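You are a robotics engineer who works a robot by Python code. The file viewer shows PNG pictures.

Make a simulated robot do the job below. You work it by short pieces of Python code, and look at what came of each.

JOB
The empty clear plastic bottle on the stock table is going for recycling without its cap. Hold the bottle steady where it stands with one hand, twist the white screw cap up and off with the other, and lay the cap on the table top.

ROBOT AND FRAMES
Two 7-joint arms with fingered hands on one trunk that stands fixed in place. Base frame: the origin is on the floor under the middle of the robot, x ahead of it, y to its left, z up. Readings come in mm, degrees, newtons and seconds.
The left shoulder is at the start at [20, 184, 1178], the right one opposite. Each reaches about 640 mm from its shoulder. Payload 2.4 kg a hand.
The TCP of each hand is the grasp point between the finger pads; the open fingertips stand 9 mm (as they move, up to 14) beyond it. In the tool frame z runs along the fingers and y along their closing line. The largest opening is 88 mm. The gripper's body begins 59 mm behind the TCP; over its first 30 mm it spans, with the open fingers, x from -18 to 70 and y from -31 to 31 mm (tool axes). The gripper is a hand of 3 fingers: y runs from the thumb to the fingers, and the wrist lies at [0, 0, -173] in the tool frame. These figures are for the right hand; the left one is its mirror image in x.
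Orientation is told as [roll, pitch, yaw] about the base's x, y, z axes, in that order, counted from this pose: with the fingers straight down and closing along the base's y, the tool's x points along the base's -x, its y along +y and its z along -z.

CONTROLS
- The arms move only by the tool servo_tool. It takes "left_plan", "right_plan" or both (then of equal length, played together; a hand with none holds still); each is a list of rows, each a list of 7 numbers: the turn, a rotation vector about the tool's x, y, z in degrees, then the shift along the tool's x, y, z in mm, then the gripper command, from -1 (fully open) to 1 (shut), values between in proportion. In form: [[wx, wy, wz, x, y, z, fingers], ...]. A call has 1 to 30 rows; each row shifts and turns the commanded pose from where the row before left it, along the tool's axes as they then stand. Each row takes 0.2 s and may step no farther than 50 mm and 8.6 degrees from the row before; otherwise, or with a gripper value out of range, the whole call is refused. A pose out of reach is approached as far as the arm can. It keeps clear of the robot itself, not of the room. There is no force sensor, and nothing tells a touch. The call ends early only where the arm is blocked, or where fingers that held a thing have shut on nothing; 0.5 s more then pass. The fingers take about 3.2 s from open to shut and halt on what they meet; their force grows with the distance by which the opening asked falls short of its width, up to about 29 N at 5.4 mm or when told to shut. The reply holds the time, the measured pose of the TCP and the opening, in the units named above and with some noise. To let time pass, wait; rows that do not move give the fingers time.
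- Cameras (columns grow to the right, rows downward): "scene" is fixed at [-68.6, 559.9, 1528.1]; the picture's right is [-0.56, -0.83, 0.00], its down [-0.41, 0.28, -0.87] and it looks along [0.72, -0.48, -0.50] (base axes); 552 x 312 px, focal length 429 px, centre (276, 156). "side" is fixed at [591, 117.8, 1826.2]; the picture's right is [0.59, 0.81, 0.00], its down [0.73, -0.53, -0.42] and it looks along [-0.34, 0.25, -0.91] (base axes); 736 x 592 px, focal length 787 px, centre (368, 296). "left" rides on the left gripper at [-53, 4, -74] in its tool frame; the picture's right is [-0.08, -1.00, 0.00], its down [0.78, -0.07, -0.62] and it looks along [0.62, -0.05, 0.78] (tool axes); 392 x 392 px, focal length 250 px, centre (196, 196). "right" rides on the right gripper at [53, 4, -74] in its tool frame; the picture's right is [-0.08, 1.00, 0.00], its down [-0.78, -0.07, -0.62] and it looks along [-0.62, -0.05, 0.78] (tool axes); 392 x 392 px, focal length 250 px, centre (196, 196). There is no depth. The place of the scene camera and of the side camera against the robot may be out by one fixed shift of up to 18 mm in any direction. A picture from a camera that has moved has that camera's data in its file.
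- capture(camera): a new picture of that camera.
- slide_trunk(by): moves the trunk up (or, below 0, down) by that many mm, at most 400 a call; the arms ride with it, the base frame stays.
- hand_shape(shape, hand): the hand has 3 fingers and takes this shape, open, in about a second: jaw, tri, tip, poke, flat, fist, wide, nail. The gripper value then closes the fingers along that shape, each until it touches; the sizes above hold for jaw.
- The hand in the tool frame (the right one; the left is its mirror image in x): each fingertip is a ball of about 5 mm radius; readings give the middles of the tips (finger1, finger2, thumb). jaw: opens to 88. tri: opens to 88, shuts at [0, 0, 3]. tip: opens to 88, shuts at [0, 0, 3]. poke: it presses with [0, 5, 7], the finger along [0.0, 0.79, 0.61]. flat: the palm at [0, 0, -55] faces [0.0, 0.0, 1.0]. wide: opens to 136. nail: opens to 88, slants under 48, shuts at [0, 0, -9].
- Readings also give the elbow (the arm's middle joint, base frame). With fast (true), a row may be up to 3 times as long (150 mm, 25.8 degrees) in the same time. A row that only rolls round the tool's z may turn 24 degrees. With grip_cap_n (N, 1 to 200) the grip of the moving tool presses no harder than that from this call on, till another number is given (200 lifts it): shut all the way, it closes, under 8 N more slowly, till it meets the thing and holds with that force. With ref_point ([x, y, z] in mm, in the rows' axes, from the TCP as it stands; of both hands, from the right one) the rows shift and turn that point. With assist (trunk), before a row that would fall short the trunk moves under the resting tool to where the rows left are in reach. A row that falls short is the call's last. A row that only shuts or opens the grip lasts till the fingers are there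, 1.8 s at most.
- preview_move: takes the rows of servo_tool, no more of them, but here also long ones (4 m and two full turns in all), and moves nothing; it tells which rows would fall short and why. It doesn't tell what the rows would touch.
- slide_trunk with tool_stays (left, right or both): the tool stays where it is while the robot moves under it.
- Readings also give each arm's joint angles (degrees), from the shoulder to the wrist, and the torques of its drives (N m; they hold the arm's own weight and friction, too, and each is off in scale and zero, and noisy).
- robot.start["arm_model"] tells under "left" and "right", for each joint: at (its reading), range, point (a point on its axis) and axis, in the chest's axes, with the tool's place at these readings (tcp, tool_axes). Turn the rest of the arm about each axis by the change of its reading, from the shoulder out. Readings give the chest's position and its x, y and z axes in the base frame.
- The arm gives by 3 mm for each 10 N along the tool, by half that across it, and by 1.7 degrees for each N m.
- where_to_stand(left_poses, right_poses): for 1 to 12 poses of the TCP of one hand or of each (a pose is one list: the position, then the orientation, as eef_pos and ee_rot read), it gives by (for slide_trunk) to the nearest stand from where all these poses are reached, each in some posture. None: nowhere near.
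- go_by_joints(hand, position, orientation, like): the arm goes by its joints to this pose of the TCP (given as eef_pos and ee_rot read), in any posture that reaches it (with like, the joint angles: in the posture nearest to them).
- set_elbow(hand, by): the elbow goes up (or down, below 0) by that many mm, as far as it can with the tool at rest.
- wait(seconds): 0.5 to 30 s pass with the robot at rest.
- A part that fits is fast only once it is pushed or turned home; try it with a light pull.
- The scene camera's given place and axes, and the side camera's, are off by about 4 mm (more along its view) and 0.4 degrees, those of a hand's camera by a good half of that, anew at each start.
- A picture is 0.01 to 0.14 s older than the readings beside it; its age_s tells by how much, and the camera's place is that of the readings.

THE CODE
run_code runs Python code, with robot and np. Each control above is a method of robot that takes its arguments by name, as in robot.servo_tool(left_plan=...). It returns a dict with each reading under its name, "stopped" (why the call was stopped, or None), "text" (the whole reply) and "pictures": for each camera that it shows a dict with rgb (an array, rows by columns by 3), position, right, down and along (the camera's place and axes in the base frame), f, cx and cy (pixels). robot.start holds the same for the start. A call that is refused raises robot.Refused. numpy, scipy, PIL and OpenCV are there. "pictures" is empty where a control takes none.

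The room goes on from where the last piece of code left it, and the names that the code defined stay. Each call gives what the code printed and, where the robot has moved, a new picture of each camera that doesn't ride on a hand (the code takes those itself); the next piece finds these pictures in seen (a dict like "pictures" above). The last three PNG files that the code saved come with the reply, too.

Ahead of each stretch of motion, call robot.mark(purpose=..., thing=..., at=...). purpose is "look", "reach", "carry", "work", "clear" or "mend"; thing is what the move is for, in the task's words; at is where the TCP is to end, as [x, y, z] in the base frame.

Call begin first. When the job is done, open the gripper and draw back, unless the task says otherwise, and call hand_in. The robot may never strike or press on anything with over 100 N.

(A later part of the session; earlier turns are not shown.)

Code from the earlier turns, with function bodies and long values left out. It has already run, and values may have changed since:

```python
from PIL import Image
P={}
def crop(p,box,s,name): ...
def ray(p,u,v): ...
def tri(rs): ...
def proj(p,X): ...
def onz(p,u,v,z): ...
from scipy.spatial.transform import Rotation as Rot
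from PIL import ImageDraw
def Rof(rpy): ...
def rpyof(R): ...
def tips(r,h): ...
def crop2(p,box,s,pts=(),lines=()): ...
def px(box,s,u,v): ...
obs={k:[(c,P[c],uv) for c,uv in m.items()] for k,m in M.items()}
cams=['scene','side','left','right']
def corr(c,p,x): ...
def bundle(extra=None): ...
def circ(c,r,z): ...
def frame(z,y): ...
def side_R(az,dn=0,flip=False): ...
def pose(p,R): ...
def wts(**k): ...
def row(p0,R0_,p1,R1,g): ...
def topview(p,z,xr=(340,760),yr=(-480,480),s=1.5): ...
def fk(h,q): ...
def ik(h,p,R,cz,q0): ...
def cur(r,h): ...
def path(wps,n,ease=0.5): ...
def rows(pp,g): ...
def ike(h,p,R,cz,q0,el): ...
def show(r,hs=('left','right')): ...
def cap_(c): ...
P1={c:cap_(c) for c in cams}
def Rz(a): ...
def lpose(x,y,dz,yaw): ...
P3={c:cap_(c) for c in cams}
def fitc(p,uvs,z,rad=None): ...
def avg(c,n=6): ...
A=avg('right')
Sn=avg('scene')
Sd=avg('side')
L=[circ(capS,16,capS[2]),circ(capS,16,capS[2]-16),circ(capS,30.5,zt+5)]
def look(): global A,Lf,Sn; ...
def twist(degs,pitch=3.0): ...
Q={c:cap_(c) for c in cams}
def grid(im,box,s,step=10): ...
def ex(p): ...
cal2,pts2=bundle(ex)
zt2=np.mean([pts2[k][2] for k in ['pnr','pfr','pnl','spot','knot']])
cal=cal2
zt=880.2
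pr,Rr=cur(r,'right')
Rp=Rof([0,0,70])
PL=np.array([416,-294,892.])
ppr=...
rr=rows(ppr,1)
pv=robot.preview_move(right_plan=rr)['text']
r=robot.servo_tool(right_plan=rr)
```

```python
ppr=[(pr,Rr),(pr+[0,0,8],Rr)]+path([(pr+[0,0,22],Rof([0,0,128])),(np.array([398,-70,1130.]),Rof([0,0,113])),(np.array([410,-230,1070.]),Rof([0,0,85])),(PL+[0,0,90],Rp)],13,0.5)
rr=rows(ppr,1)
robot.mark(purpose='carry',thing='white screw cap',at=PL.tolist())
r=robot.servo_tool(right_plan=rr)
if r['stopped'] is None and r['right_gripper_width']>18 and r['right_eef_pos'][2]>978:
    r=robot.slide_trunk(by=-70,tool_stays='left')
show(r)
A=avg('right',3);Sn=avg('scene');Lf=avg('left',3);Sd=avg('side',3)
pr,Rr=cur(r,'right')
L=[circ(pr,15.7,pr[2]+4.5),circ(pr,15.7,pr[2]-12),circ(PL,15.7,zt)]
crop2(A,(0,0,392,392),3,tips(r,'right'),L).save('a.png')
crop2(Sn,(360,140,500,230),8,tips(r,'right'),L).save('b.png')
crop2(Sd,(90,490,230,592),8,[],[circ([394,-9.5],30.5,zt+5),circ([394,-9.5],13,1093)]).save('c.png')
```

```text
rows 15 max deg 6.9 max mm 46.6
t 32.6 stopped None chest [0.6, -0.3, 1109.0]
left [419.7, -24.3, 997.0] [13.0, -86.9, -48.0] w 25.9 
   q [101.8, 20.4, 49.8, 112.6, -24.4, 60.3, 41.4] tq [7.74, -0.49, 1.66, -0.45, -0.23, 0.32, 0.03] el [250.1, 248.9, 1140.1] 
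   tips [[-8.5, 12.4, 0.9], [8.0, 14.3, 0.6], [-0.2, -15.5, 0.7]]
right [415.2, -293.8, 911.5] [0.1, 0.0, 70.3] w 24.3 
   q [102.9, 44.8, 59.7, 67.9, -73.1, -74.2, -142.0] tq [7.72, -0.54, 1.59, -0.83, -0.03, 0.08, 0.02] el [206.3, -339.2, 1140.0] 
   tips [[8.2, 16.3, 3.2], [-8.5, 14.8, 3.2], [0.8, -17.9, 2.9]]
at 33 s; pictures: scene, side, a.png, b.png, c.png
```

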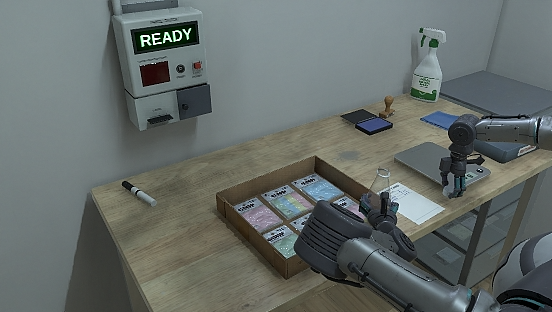

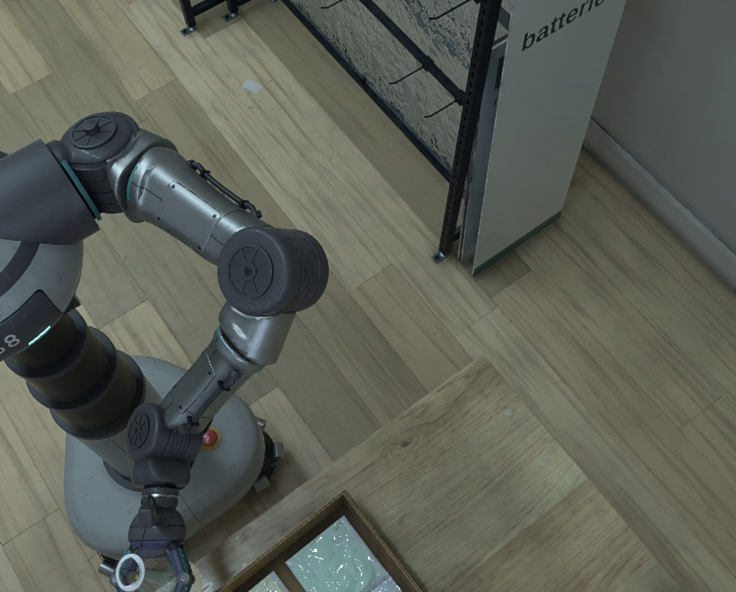

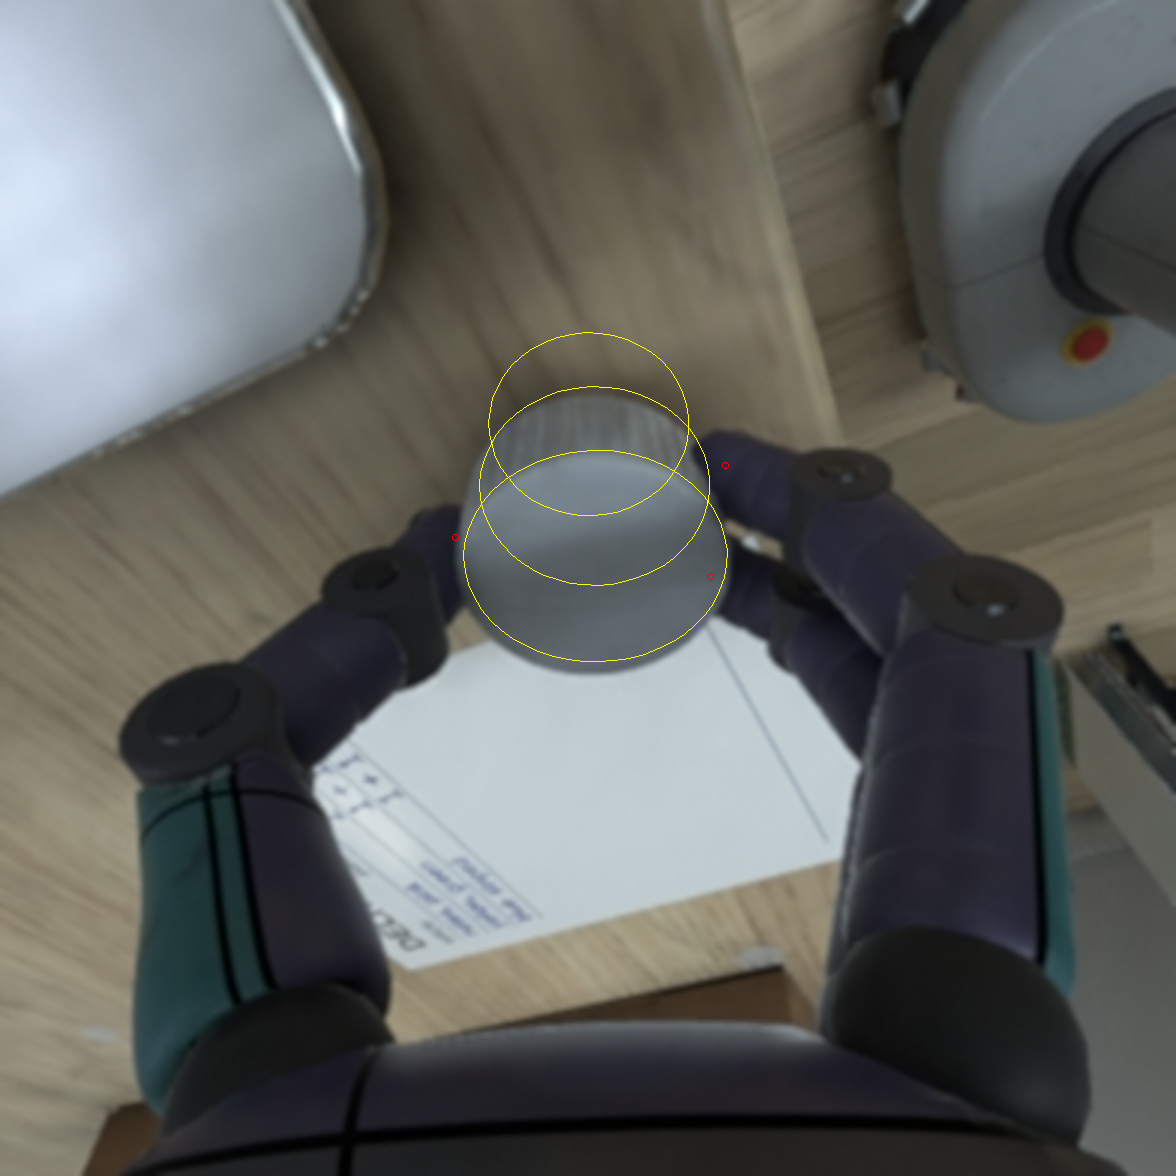

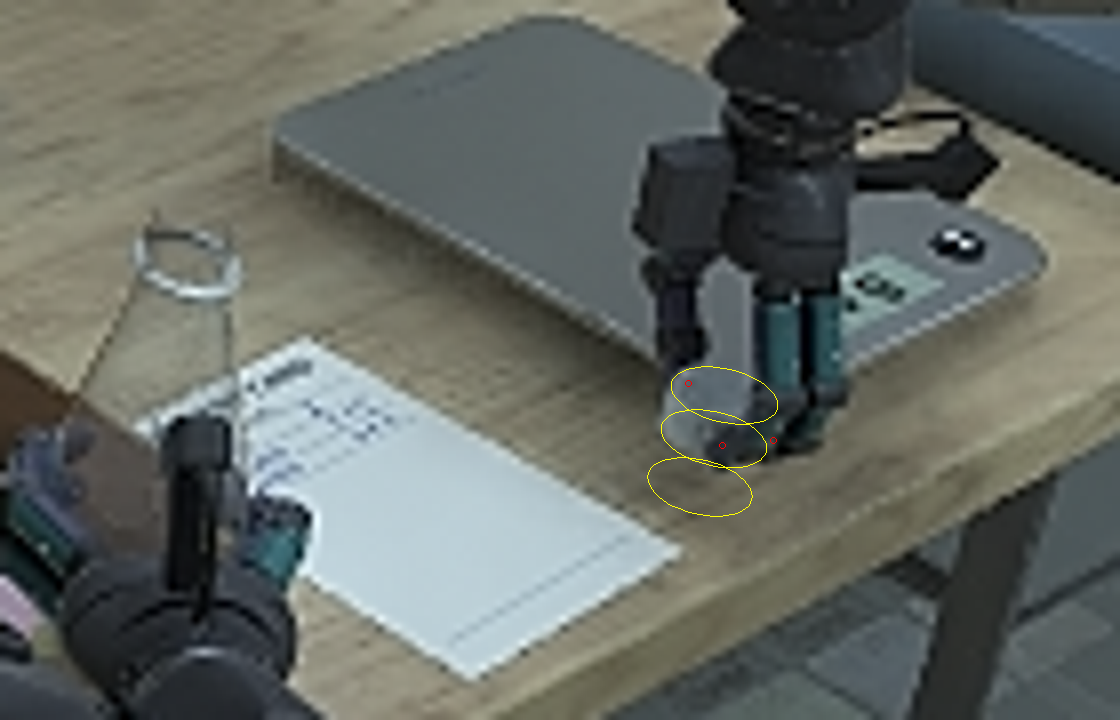

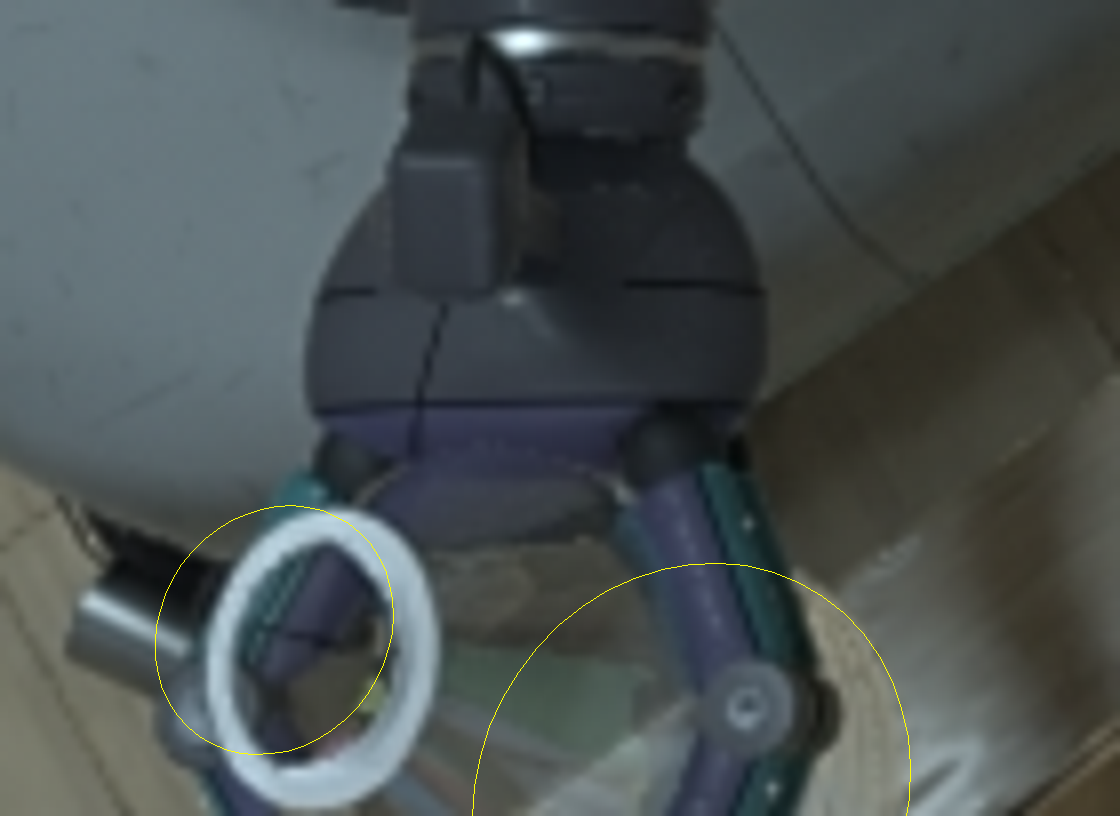

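```python
ppr=[(pr,Rr),(PL+[0,0,10],Rp),(PL+[0,0,3],Rp),(PL+[0,0,-0.5],Rp)]
robot.mark(purpose='carry',thing='white screw cap',at=PL.tolist())
r=robot.servo_tool(right_plan=rows(ppr,1));show(r)
A=avg('right',3);Sn=avg('scene')
pr,Rr=cur(r,'right')
L=[circ(PL,15.7,zt)]
crop2(A,(0,0,392,392),3,tips(r,'right'),L).save('a.png')
crop2(Sn,(410,160,490,220),12).save('b.png')
print(tri([ray(Sn,*px((360,140),8,187,261)),ray(Sd,*px((90,490),8,322,659))]))
```

```text
rows 3 max deg 0.3 max mm 9.5
t 33.5 stopped None chest [0.6, -0.2, 1109.0]
left [419.7, -24.4, 996.8] [13.0, -86.8, -48.0] w 25.9 
   q [101.8, 20.3, 49.7, 112.6, -24.4, 60.3, 41.4] tq [8.06, -0.14, 1.49, -0.05, -0.08, 0.11, 0.01] el [250.1, 248.9, 1140.1] 
   tips [[-8.5, 12.4, 0.9], [8.0, 14.3, 0.6], [-0.2, -15.5, 0.7]]
right [416.6, -292.5, 892.1] [-0.1, 0.0, 69.8] w 24.3 
   q [100.0, 43.8, 58.9, 66.5, -73.0, -71.2, -142.0] tq [8.44, -0.18, 1.49, -0.59, -0.02, 0.0, 0.03] el [206.9, -334.3, 1128.1] 
   tips [[8.2, 16.3, 3.2], [-8.5, 14.8, 3.2], [0.8, -17.9, 2.9]]
(array([ 395.87952834,   -9.46186333, 1076.97212507]), [0.1, 0.1])
at 34 s; pictures: scene, side, a.png, b.png
```

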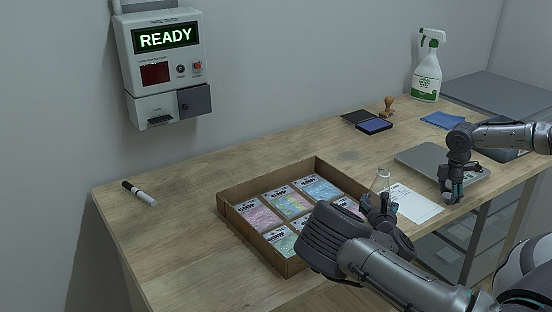

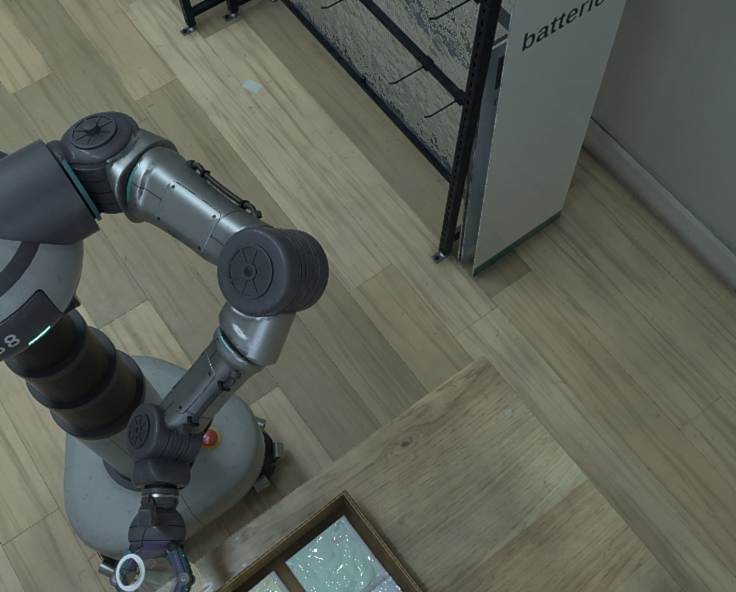

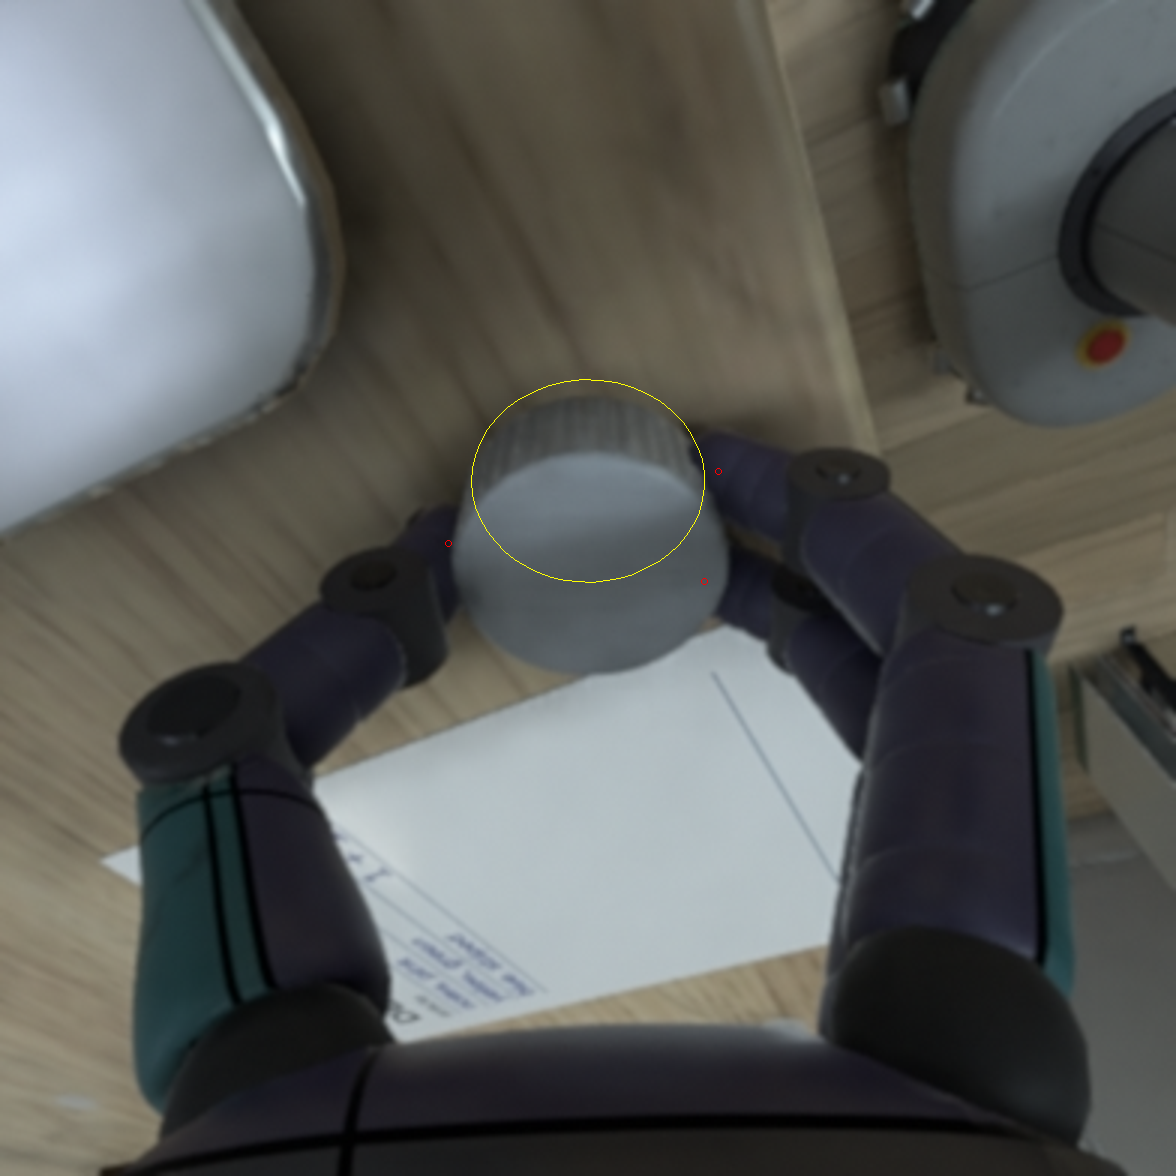

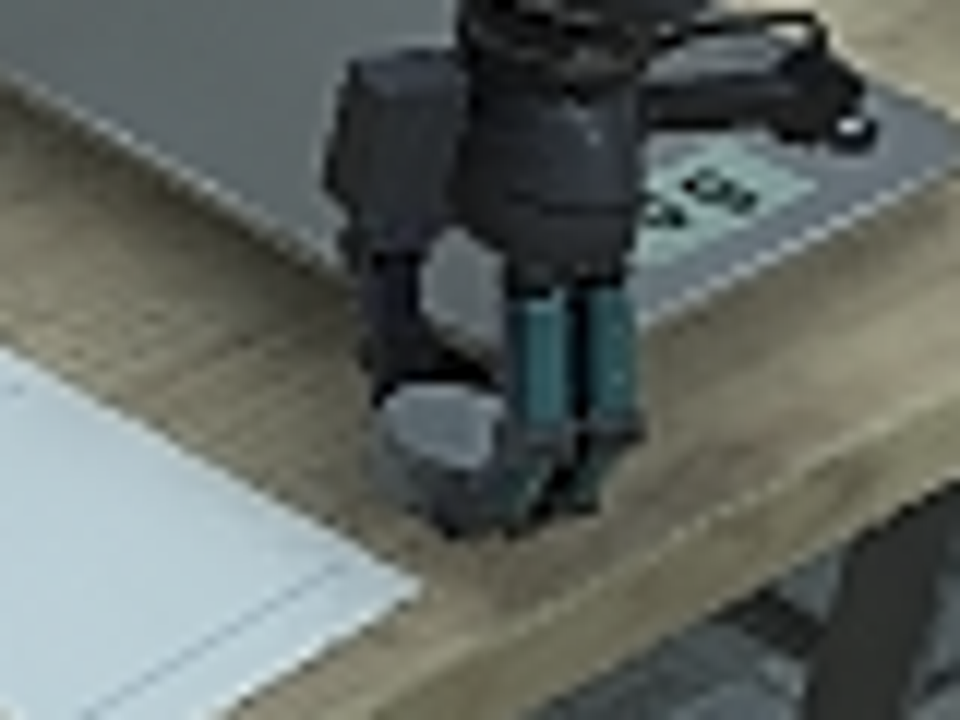

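```python
print(tri([ray(A,100/3,862/3)]+[ray(corr(c,p,cal),*uv) for c,p,uv in obs['pfr']]))
robot.mark(purpose='carry',thing='white screw cap',at=(PL-[0,0,2]).tolist())
r=robot.servo_tool(right_plan=[[0,0,0,0,0,1.8,1]]);show(r,['right'])
robot.mark(purpose='clear',thing='white screw cap',at=(PL+[0,0,30]).tolist())
r=robot.servo_tool(right_plan=[[0,0,0,0,0,0,-0.05],[0,0,0,0,0,-10,-0.05],[0,0,0,0,0,-22,-0.05]]);show(r)
A=avg('right',3);crop2(A,(0,0,392,392),2).save('a.png')
p,R=cur(r,'left')
b=np.array([394.2,-9.5,zt]);neck=np.array([395.9,-9.5,1077]);ax=(neck-b)/np.linalg.norm(neck-b)
base_t=R.T@(b+[0,0,0.5]-p);Rf=Rot.from_rotvec(np.cross(ax,[0,0,1])).as_matrix()@R
def lpose(x,y,dz,yaw):
    R=Rz(yaw)@Rf;return np.array([x,y,zt+dz])-R@base_t,R
wl=[(p,R),lpose(390,-3,11,1),lpose(378,70,15,11),lpose(376,200,15,29),lpose(420,305,15,43),lpose(540,391,12,56),lpose(549,396,-0.7,57)]
N=24
ppl=path(wl,N,0.8);rl=rows(ppl,1)
pr,Rr=cur(r,'right')
ppr=path([(pr,Rr),(pr+[-10,0,45],Rr),(np.array([340,-280,1030.]),Rr)],8,0.5);ppr+=[ppr[-1]]*(N-8)
rr=rows(ppr,[-0.05,-0.05]+[-1]*(N-2))
print(robot.preview_move(left_plan=rl,right_plan=rr)['text'])
for p_,R_ in ppl: print((p_+R_@base_t).round(),end=' ')
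print(ppl[-1][0])
```

```text
(array([ 546.48619497, -255.66493417,  880.72564915]), [0.0, 0.6, 0.6])
t 34.3 stopped None chest [0.6, -0.3, 1109.0]
right [416.4, -292.5, 890.1] [-0.1, 0.0, 69.8] w 24.3 
   q [99.8, 43.8, 58.8, 66.3, -73.0, -71.0, -142.1] tq [8.23, -1.22, 1.57, -1.08, 0.0, -0.01, 0.01] el [207.3, -336.0, 1127.9] 
   tips [[8.2, 16.3, 3.2], [-8.5, 14.8, 3.2], [0.8, -17.9, 2.9]]
t 37.0 stopped None chest [0.6, -0.3, 1109.0]
left [419.6, -24.4, 996.8] [13.0, -86.9, -48.2] w 25.9 
   q [101.8, 20.3, 49.7, 112.6, -24.4, 60.3, 41.4] tq [7.7, -0.24, 1.48, -0.08, -0.03, 0.04, 0.0] el [250.1, 248.9, 1140.1] 
   tips [[-8.5, 12.4, 0.9], [8.0, 14.3, 0.6], [-0.2, -15.5, 0.7]]
right [418.1, -294.3, 920.8] [-0.1, 0.0, 69.8] w 46.1 
   q [104.5, 44.3, 58.7, 67.0, -71.8, -75.2, -142.4] tq [7.81, -1.58, 1.61, -1.17, 0.02, 0.04, 0.0] el [203.6, -337.9, 1144.3] 
   tips [[7.8, 27.6, 3.8], [-8.4, 28.6, 4.8], [-0.2, -29.2, 2.9]]
rows 24 max deg 4.9 max mm 40.4
rows 24 max deg 0.0 max mm 25.1
every row is in reach
left fingertips at the last pose, as now bent (base frame): [[570.0, 421.0, 1002.0], [569.0, 422.0, 986.0], [580.0, 394.0, 994.0]]
right fingertips at the last pose, as now bent (base frame): [[309.0, -277.0, 1026.0], [315.0, -262.0, 1026.0], [365.0, -289.0, 1027.0]]
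[394. -10. 881.] [393.  -8. 885.] [391.  -5. 890.] [389.  -0. 892.] [386.   8. 893.] [383.  21. 894.] [380.  41. 895.] [378.  65. 895.] [377.  92. 895.] [377. 122. 895.] [376. 156. 895.] [376. 190. 895.] [379. 226. 895.] [393. 261. 895.] [412. 293. 895.] [431. 318. 895.] [456. 340. 895.] [481. 357. 895.] [503. 370. 894.] [520. 380. 893.] [531. 386. 893.] [539. 390. 892.] [544. 393. 889.] [547. 395. 884.] [549. 396. 880.] [574.78331754 408.34525829 995.81506839]
at 37 s; pictures: scene, side, a.png
```

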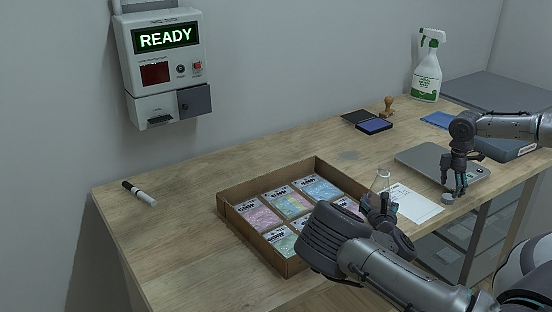

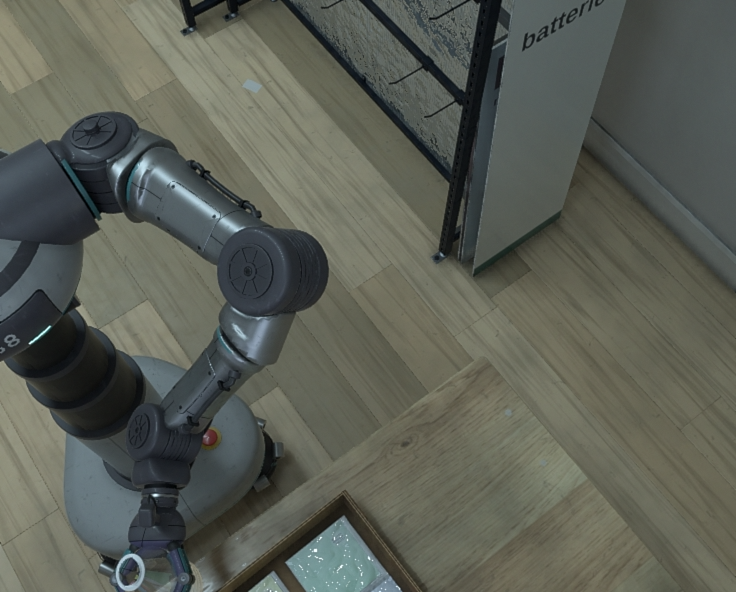

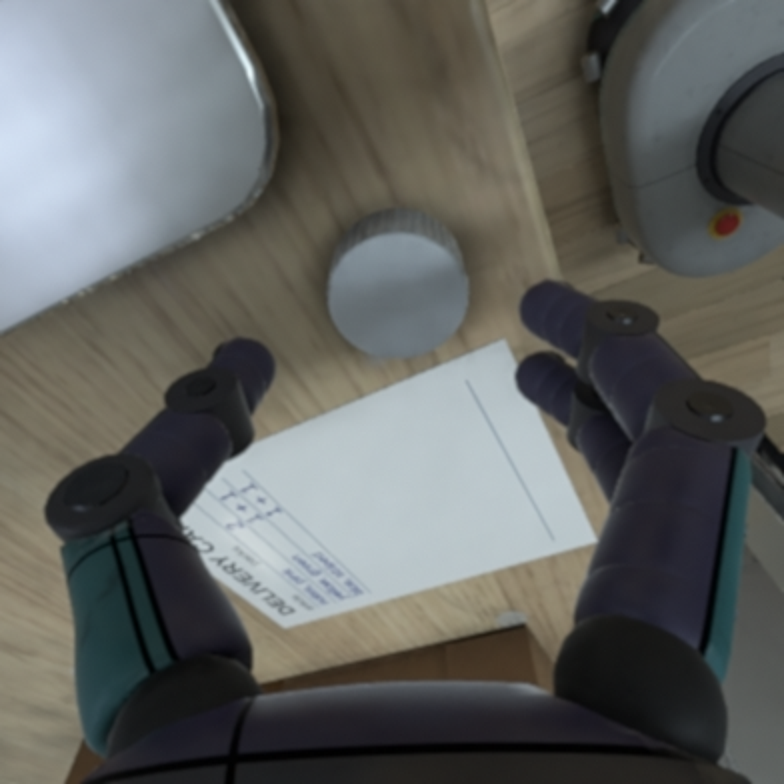

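```python
robot.mark(purpose='carry',thing='empty clear plastic bottle',at=ppl[-1][0].tolist())
r=robot.servo_tool(left_plan=rl,right_plan=rr);show(r)
print('aim',ppl[-1][0].round(1),rpyof(ppl[-1][1]).round(1))
def lookB():
    global Sn,Sd,Lf
    Sn=avg('scene');Lf=avg('left',2);Sd=avg('side',3)
    L=[circ([550,396.6],30.5,zt+5),circ([550,396.6],14,1078)]
    crop2(Sn,(90,160,240,312),6,[],L).save('a.png')
    crop2(Sd,(480,390,640,550),6,[],L).save('b.png')
    crop2(Lf,(0,0,392,392),2).save('c.png')
lookB()
```

```text
t 42.3 stopped None chest [1.2, 0.8, 1109.2]
left [572.7, 406.5, 995.7] [22.4, -87.4, -0.8] w 25.9 
   q [95.8, 38.9, 38.3, 51.9, -14.1, 36.0, 57.6] tq [6.66, -0.82, 0.85, -0.83, 0.08, -0.27, 0.02] el [216.4, 322.8, 1107.6] 
   tips [[-8.5, 12.4, 0.9], [8.0, 14.3, 0.6], [-0.2, -15.5, 0.7]]
right [338.5, -279.2, 1028.8] [-0.2, 0.0, 69.9] w 88.1 
   q [128.2, 59.3, 60.3, 97.1, -71.3, -91.7, -126.7] tq [5.96, -3.04, 1.98, -0.81, 0.0, -0.01, 0.01] el [138.7, -377.7, 1185.4] 
   tips [[8.7, 49.7, 5.1], [-8.4, 49.3, 4.2], [-0.6, -50.1, 2.5]]
aim [574.8 408.3 995.8] [ 20.6 -87.2   1.2]
at 42 s; pictures: scene, side, a.png, b.png, c.png
```

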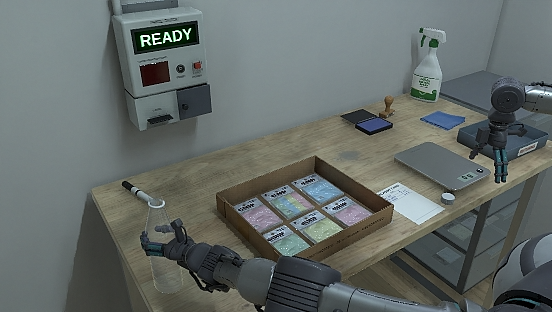

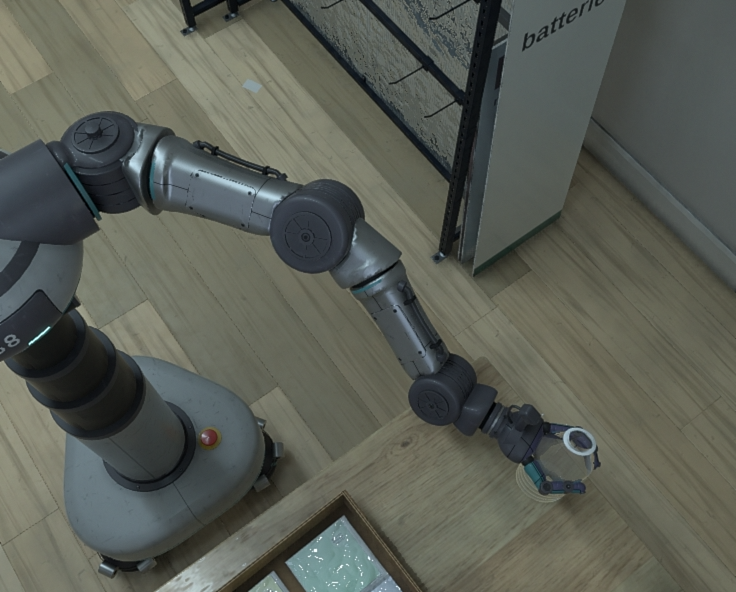

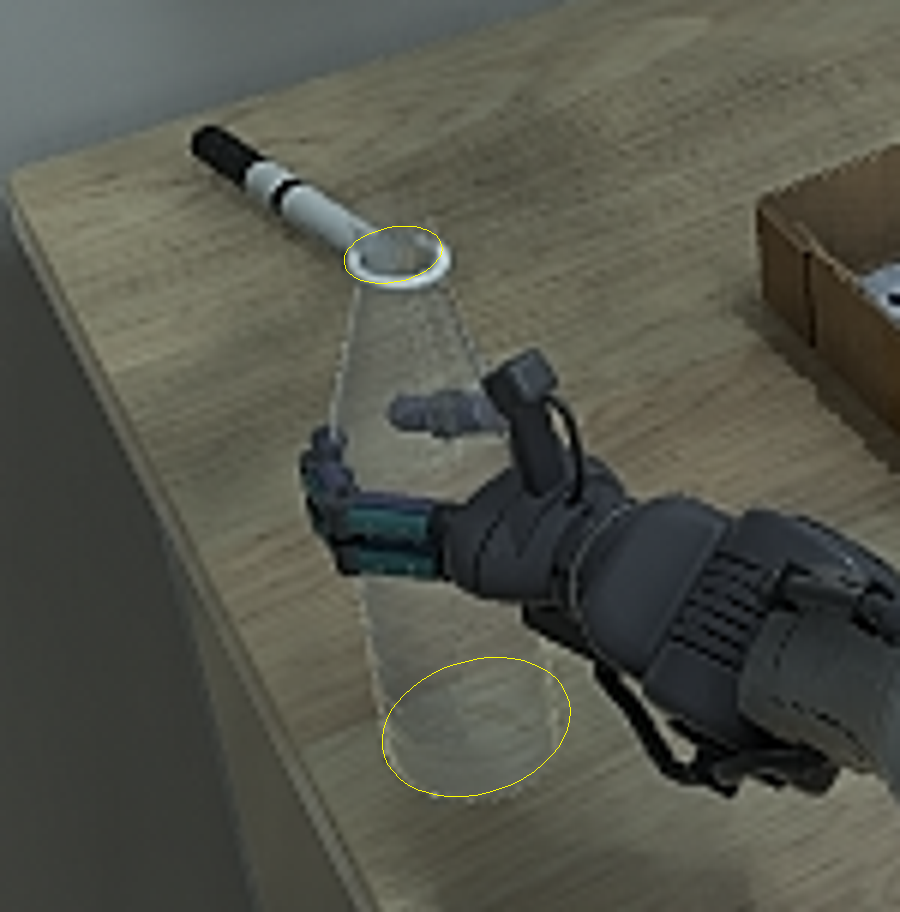

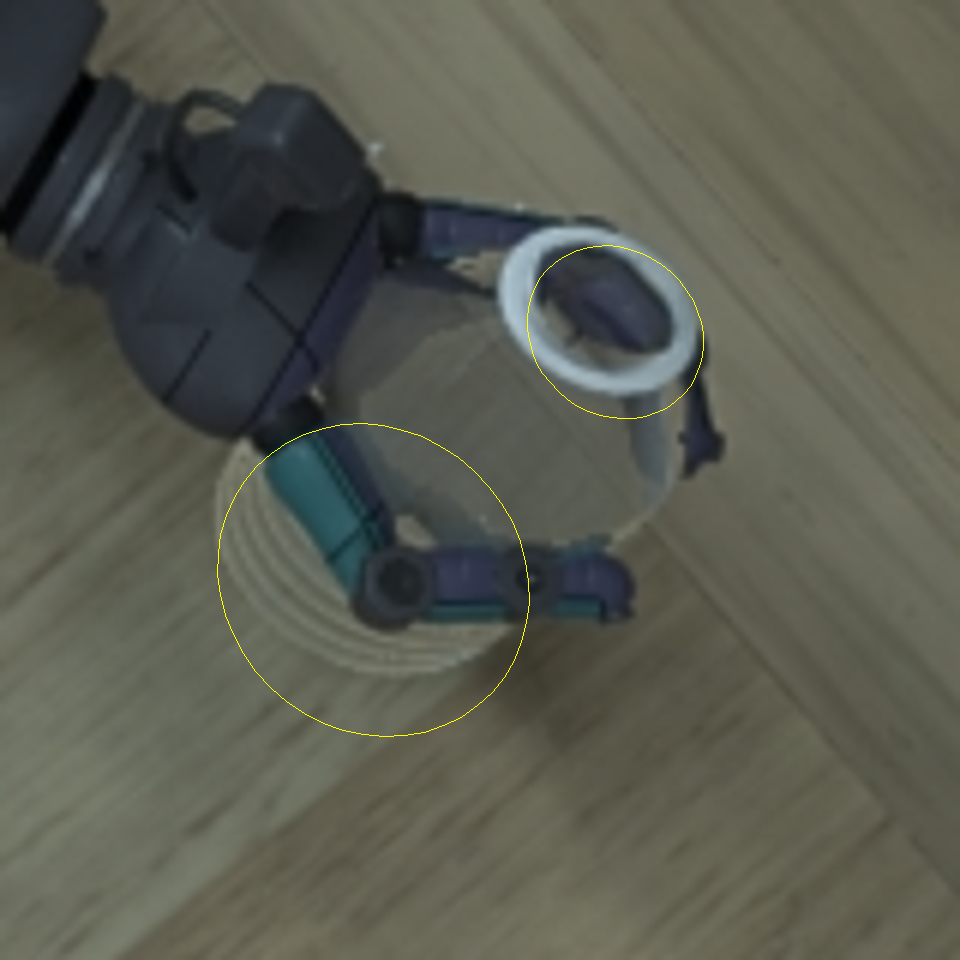

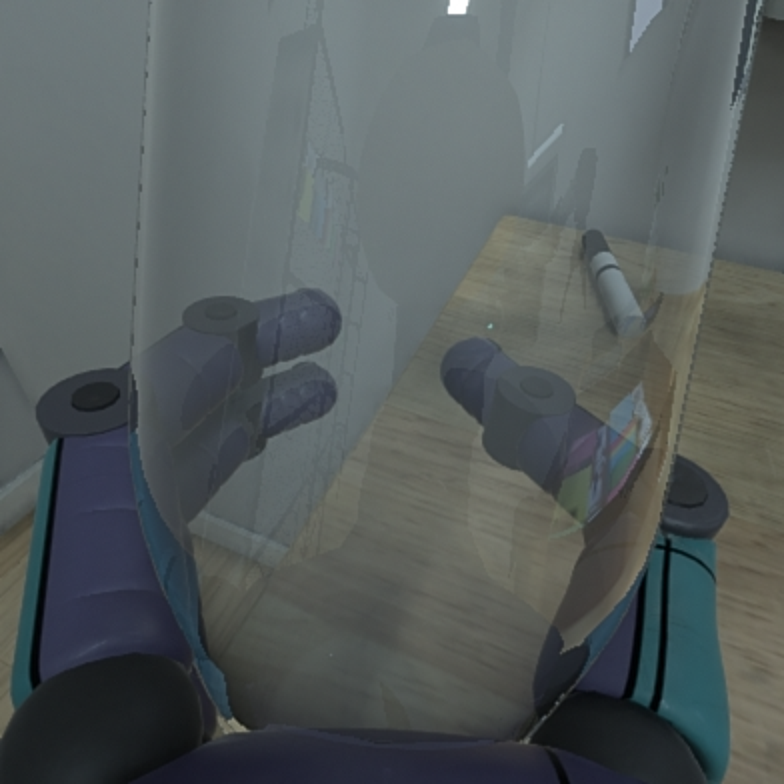

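```python
p,R=cur(r,'left');back=R[:,2].copy();back[2]=0;back/=np.linalg.norm(back)
pe=p-back*150+[0,0,40]
robot.mark(purpose='clear',thing='empty clear plastic bottle',at=pe.tolist())
r=robot.servo_tool(left_plan=[[0,0,0,0,0,0,-1],[0,0,0,0,0,0,-1]]);show(r,['left'])
lookB()
```

```text
t 44.4 stopped None chest [1.5, 0.9, 1109.1]
left [574.2, 408.8, 993.5] [22.7, -87.2, -1.0] w 87.2 
   q [95.5, 38.8, 38.3, 51.8, -14.1, 36.0, 57.7] tq [9.21, -0.43, 1.03, -1.46, -0.07, 0.28, 0.0] el [218.0, 321.5, 1106.2] 
   tips [[-8.8, 49.4, 3.0], [8.0, 48.4, 3.2], [0.1, -49.6, 2.9]]
at 44 s; pictures: scene, side, a.png, b.png, c.png
```

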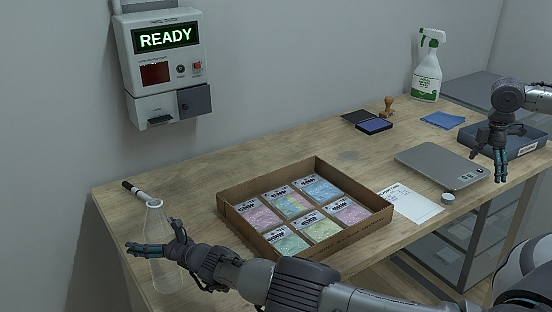

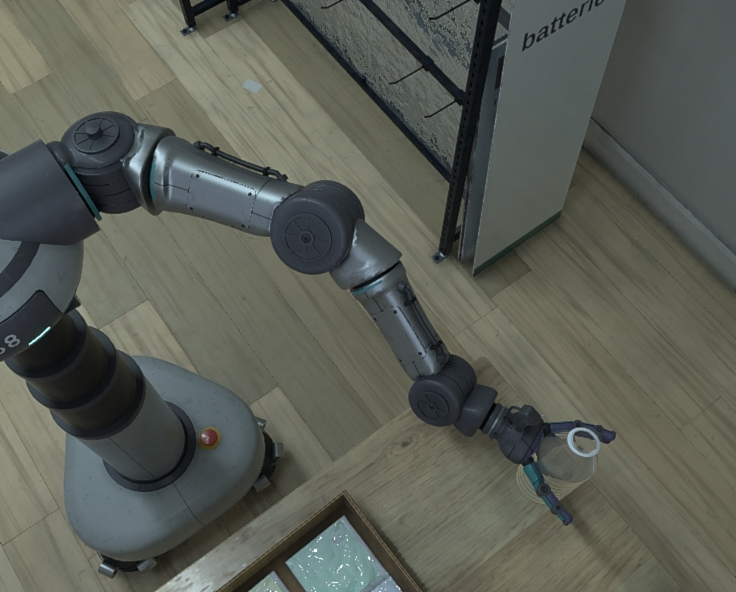

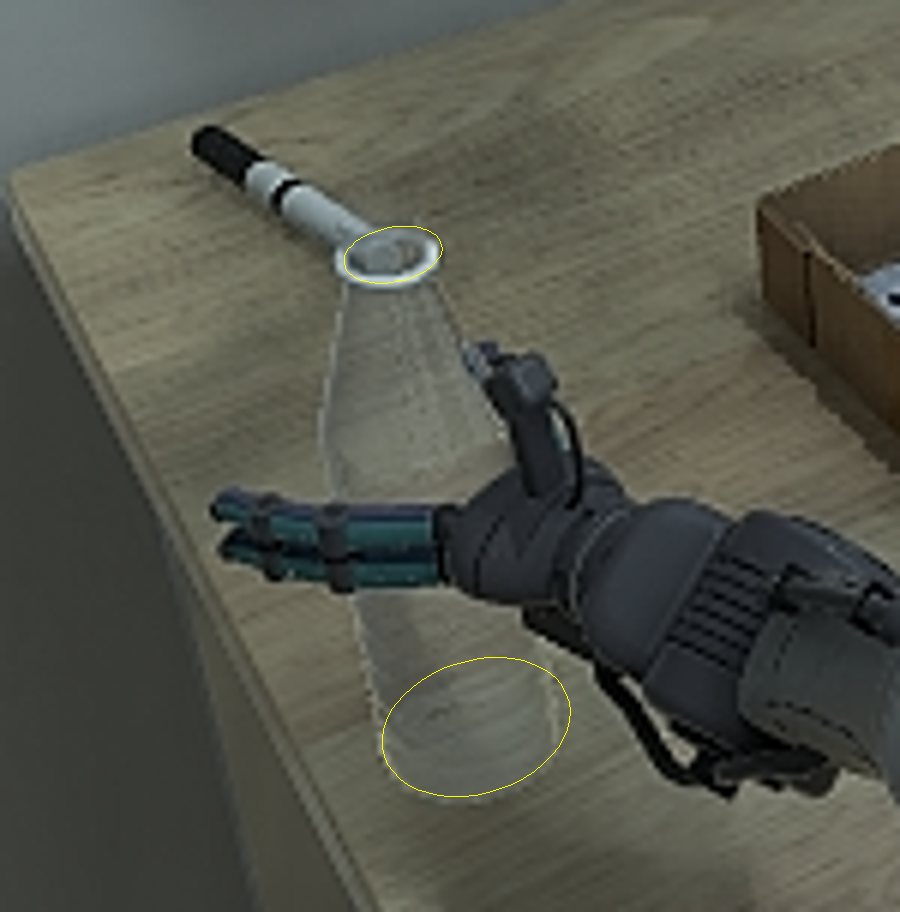

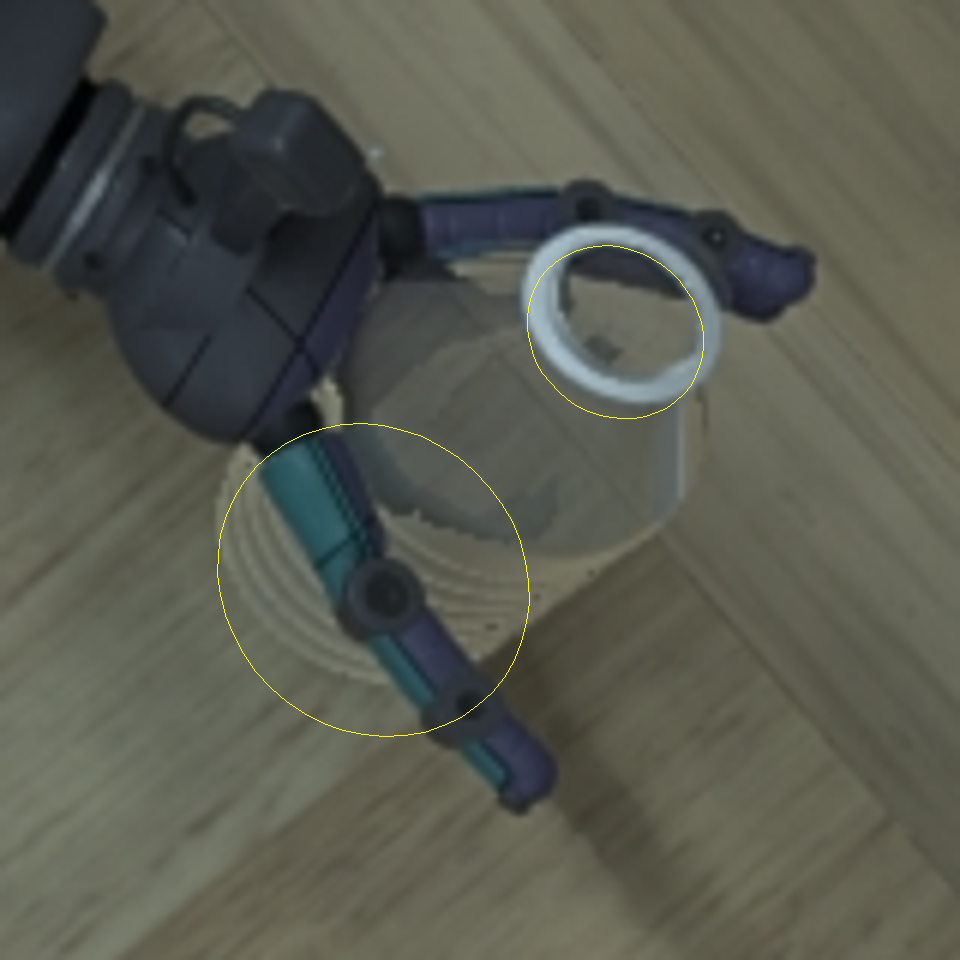

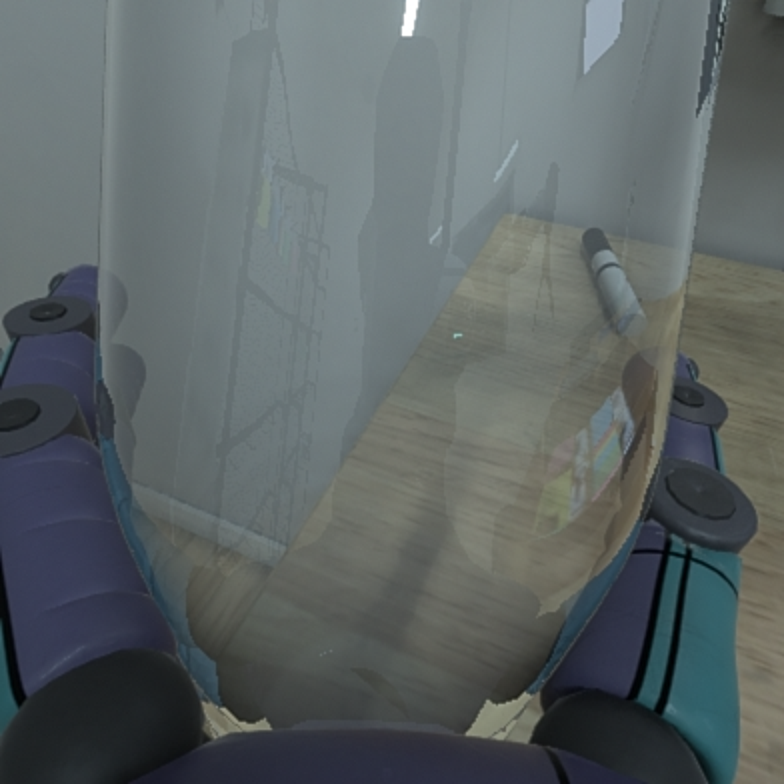

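```python
p,R=cur(r,'left')
pp=path([(p,R),(p-back*75,R),(p-back*165+[0,0,40],R)],8,0.8)
rl=rows(pp,-1);pv=robot.preview_move(left_plan=rl)['text'];print(pv);assert 'fall short' not in pv
robot.mark(purpose='clear',thing='empty clear plastic bottle',at=pp[-1][0].tolist())
r=robot.servo_tool(left_plan=rl);show(r)
lookB()
a=crop2(P1['scene'],(80,80,552,312),3);b=crop2(Sn,(80,80,552,312),3)
Image.fromarray(np.vstack([np.array(a),np.array(b)])).save('a.png')
Image.fromarray(np.hstack([Lf['rgb'],avg('right',2)['rgb']]).astype(np.uint8)).resize((1568,784)).save('c.png')
```

```text
rows 8 max deg 0.0 max mm 36.6
every row is in reach
left fingertips at the last pose, as now bent (base frame): [[405.0, 394.0, 1042.0], [405.0, 393.0, 1026.0], [442.0, 302.0, 1033.0]]
t 46.3 stopped None chest [1.4, 0.9, 1109.6]
left [420.5, 347.1, 1033.1] [22.5, -87.2, -0.7] w 87.3 
   q [127.5, 70.4, 28.3, 122.5, -12.0, 69.7, 28.0] tq [5.67, -2.89, 2.03, -0.29, -0.13, 0.16, -0.04] el [106.9, 404.8, 1144.7] 
   tips [[-8.8, 49.4, 3.0], [8.0, 48.4, 3.2], [0.1, -49.6, 2.9]]
right [338.7, -279.1, 1028.8] [-0.1, 0.0, 69.9] w 88.1 
   q [128.1, 59.3, 60.2, 97.1, -71.3, -91.7, -126.7] tq [5.87, -2.98, 1.88, -0.89, 0.01, -0.05, 0.02] el [138.7, -377.7, 1185.4] 
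   tips [[8.7, 49.7, 5.1], [-8.4, 49.3, 4.2], [-0.6, -50.1, 2.5]]
at 46 s; pictures: scene, side, b.png, a.png, c.png
```

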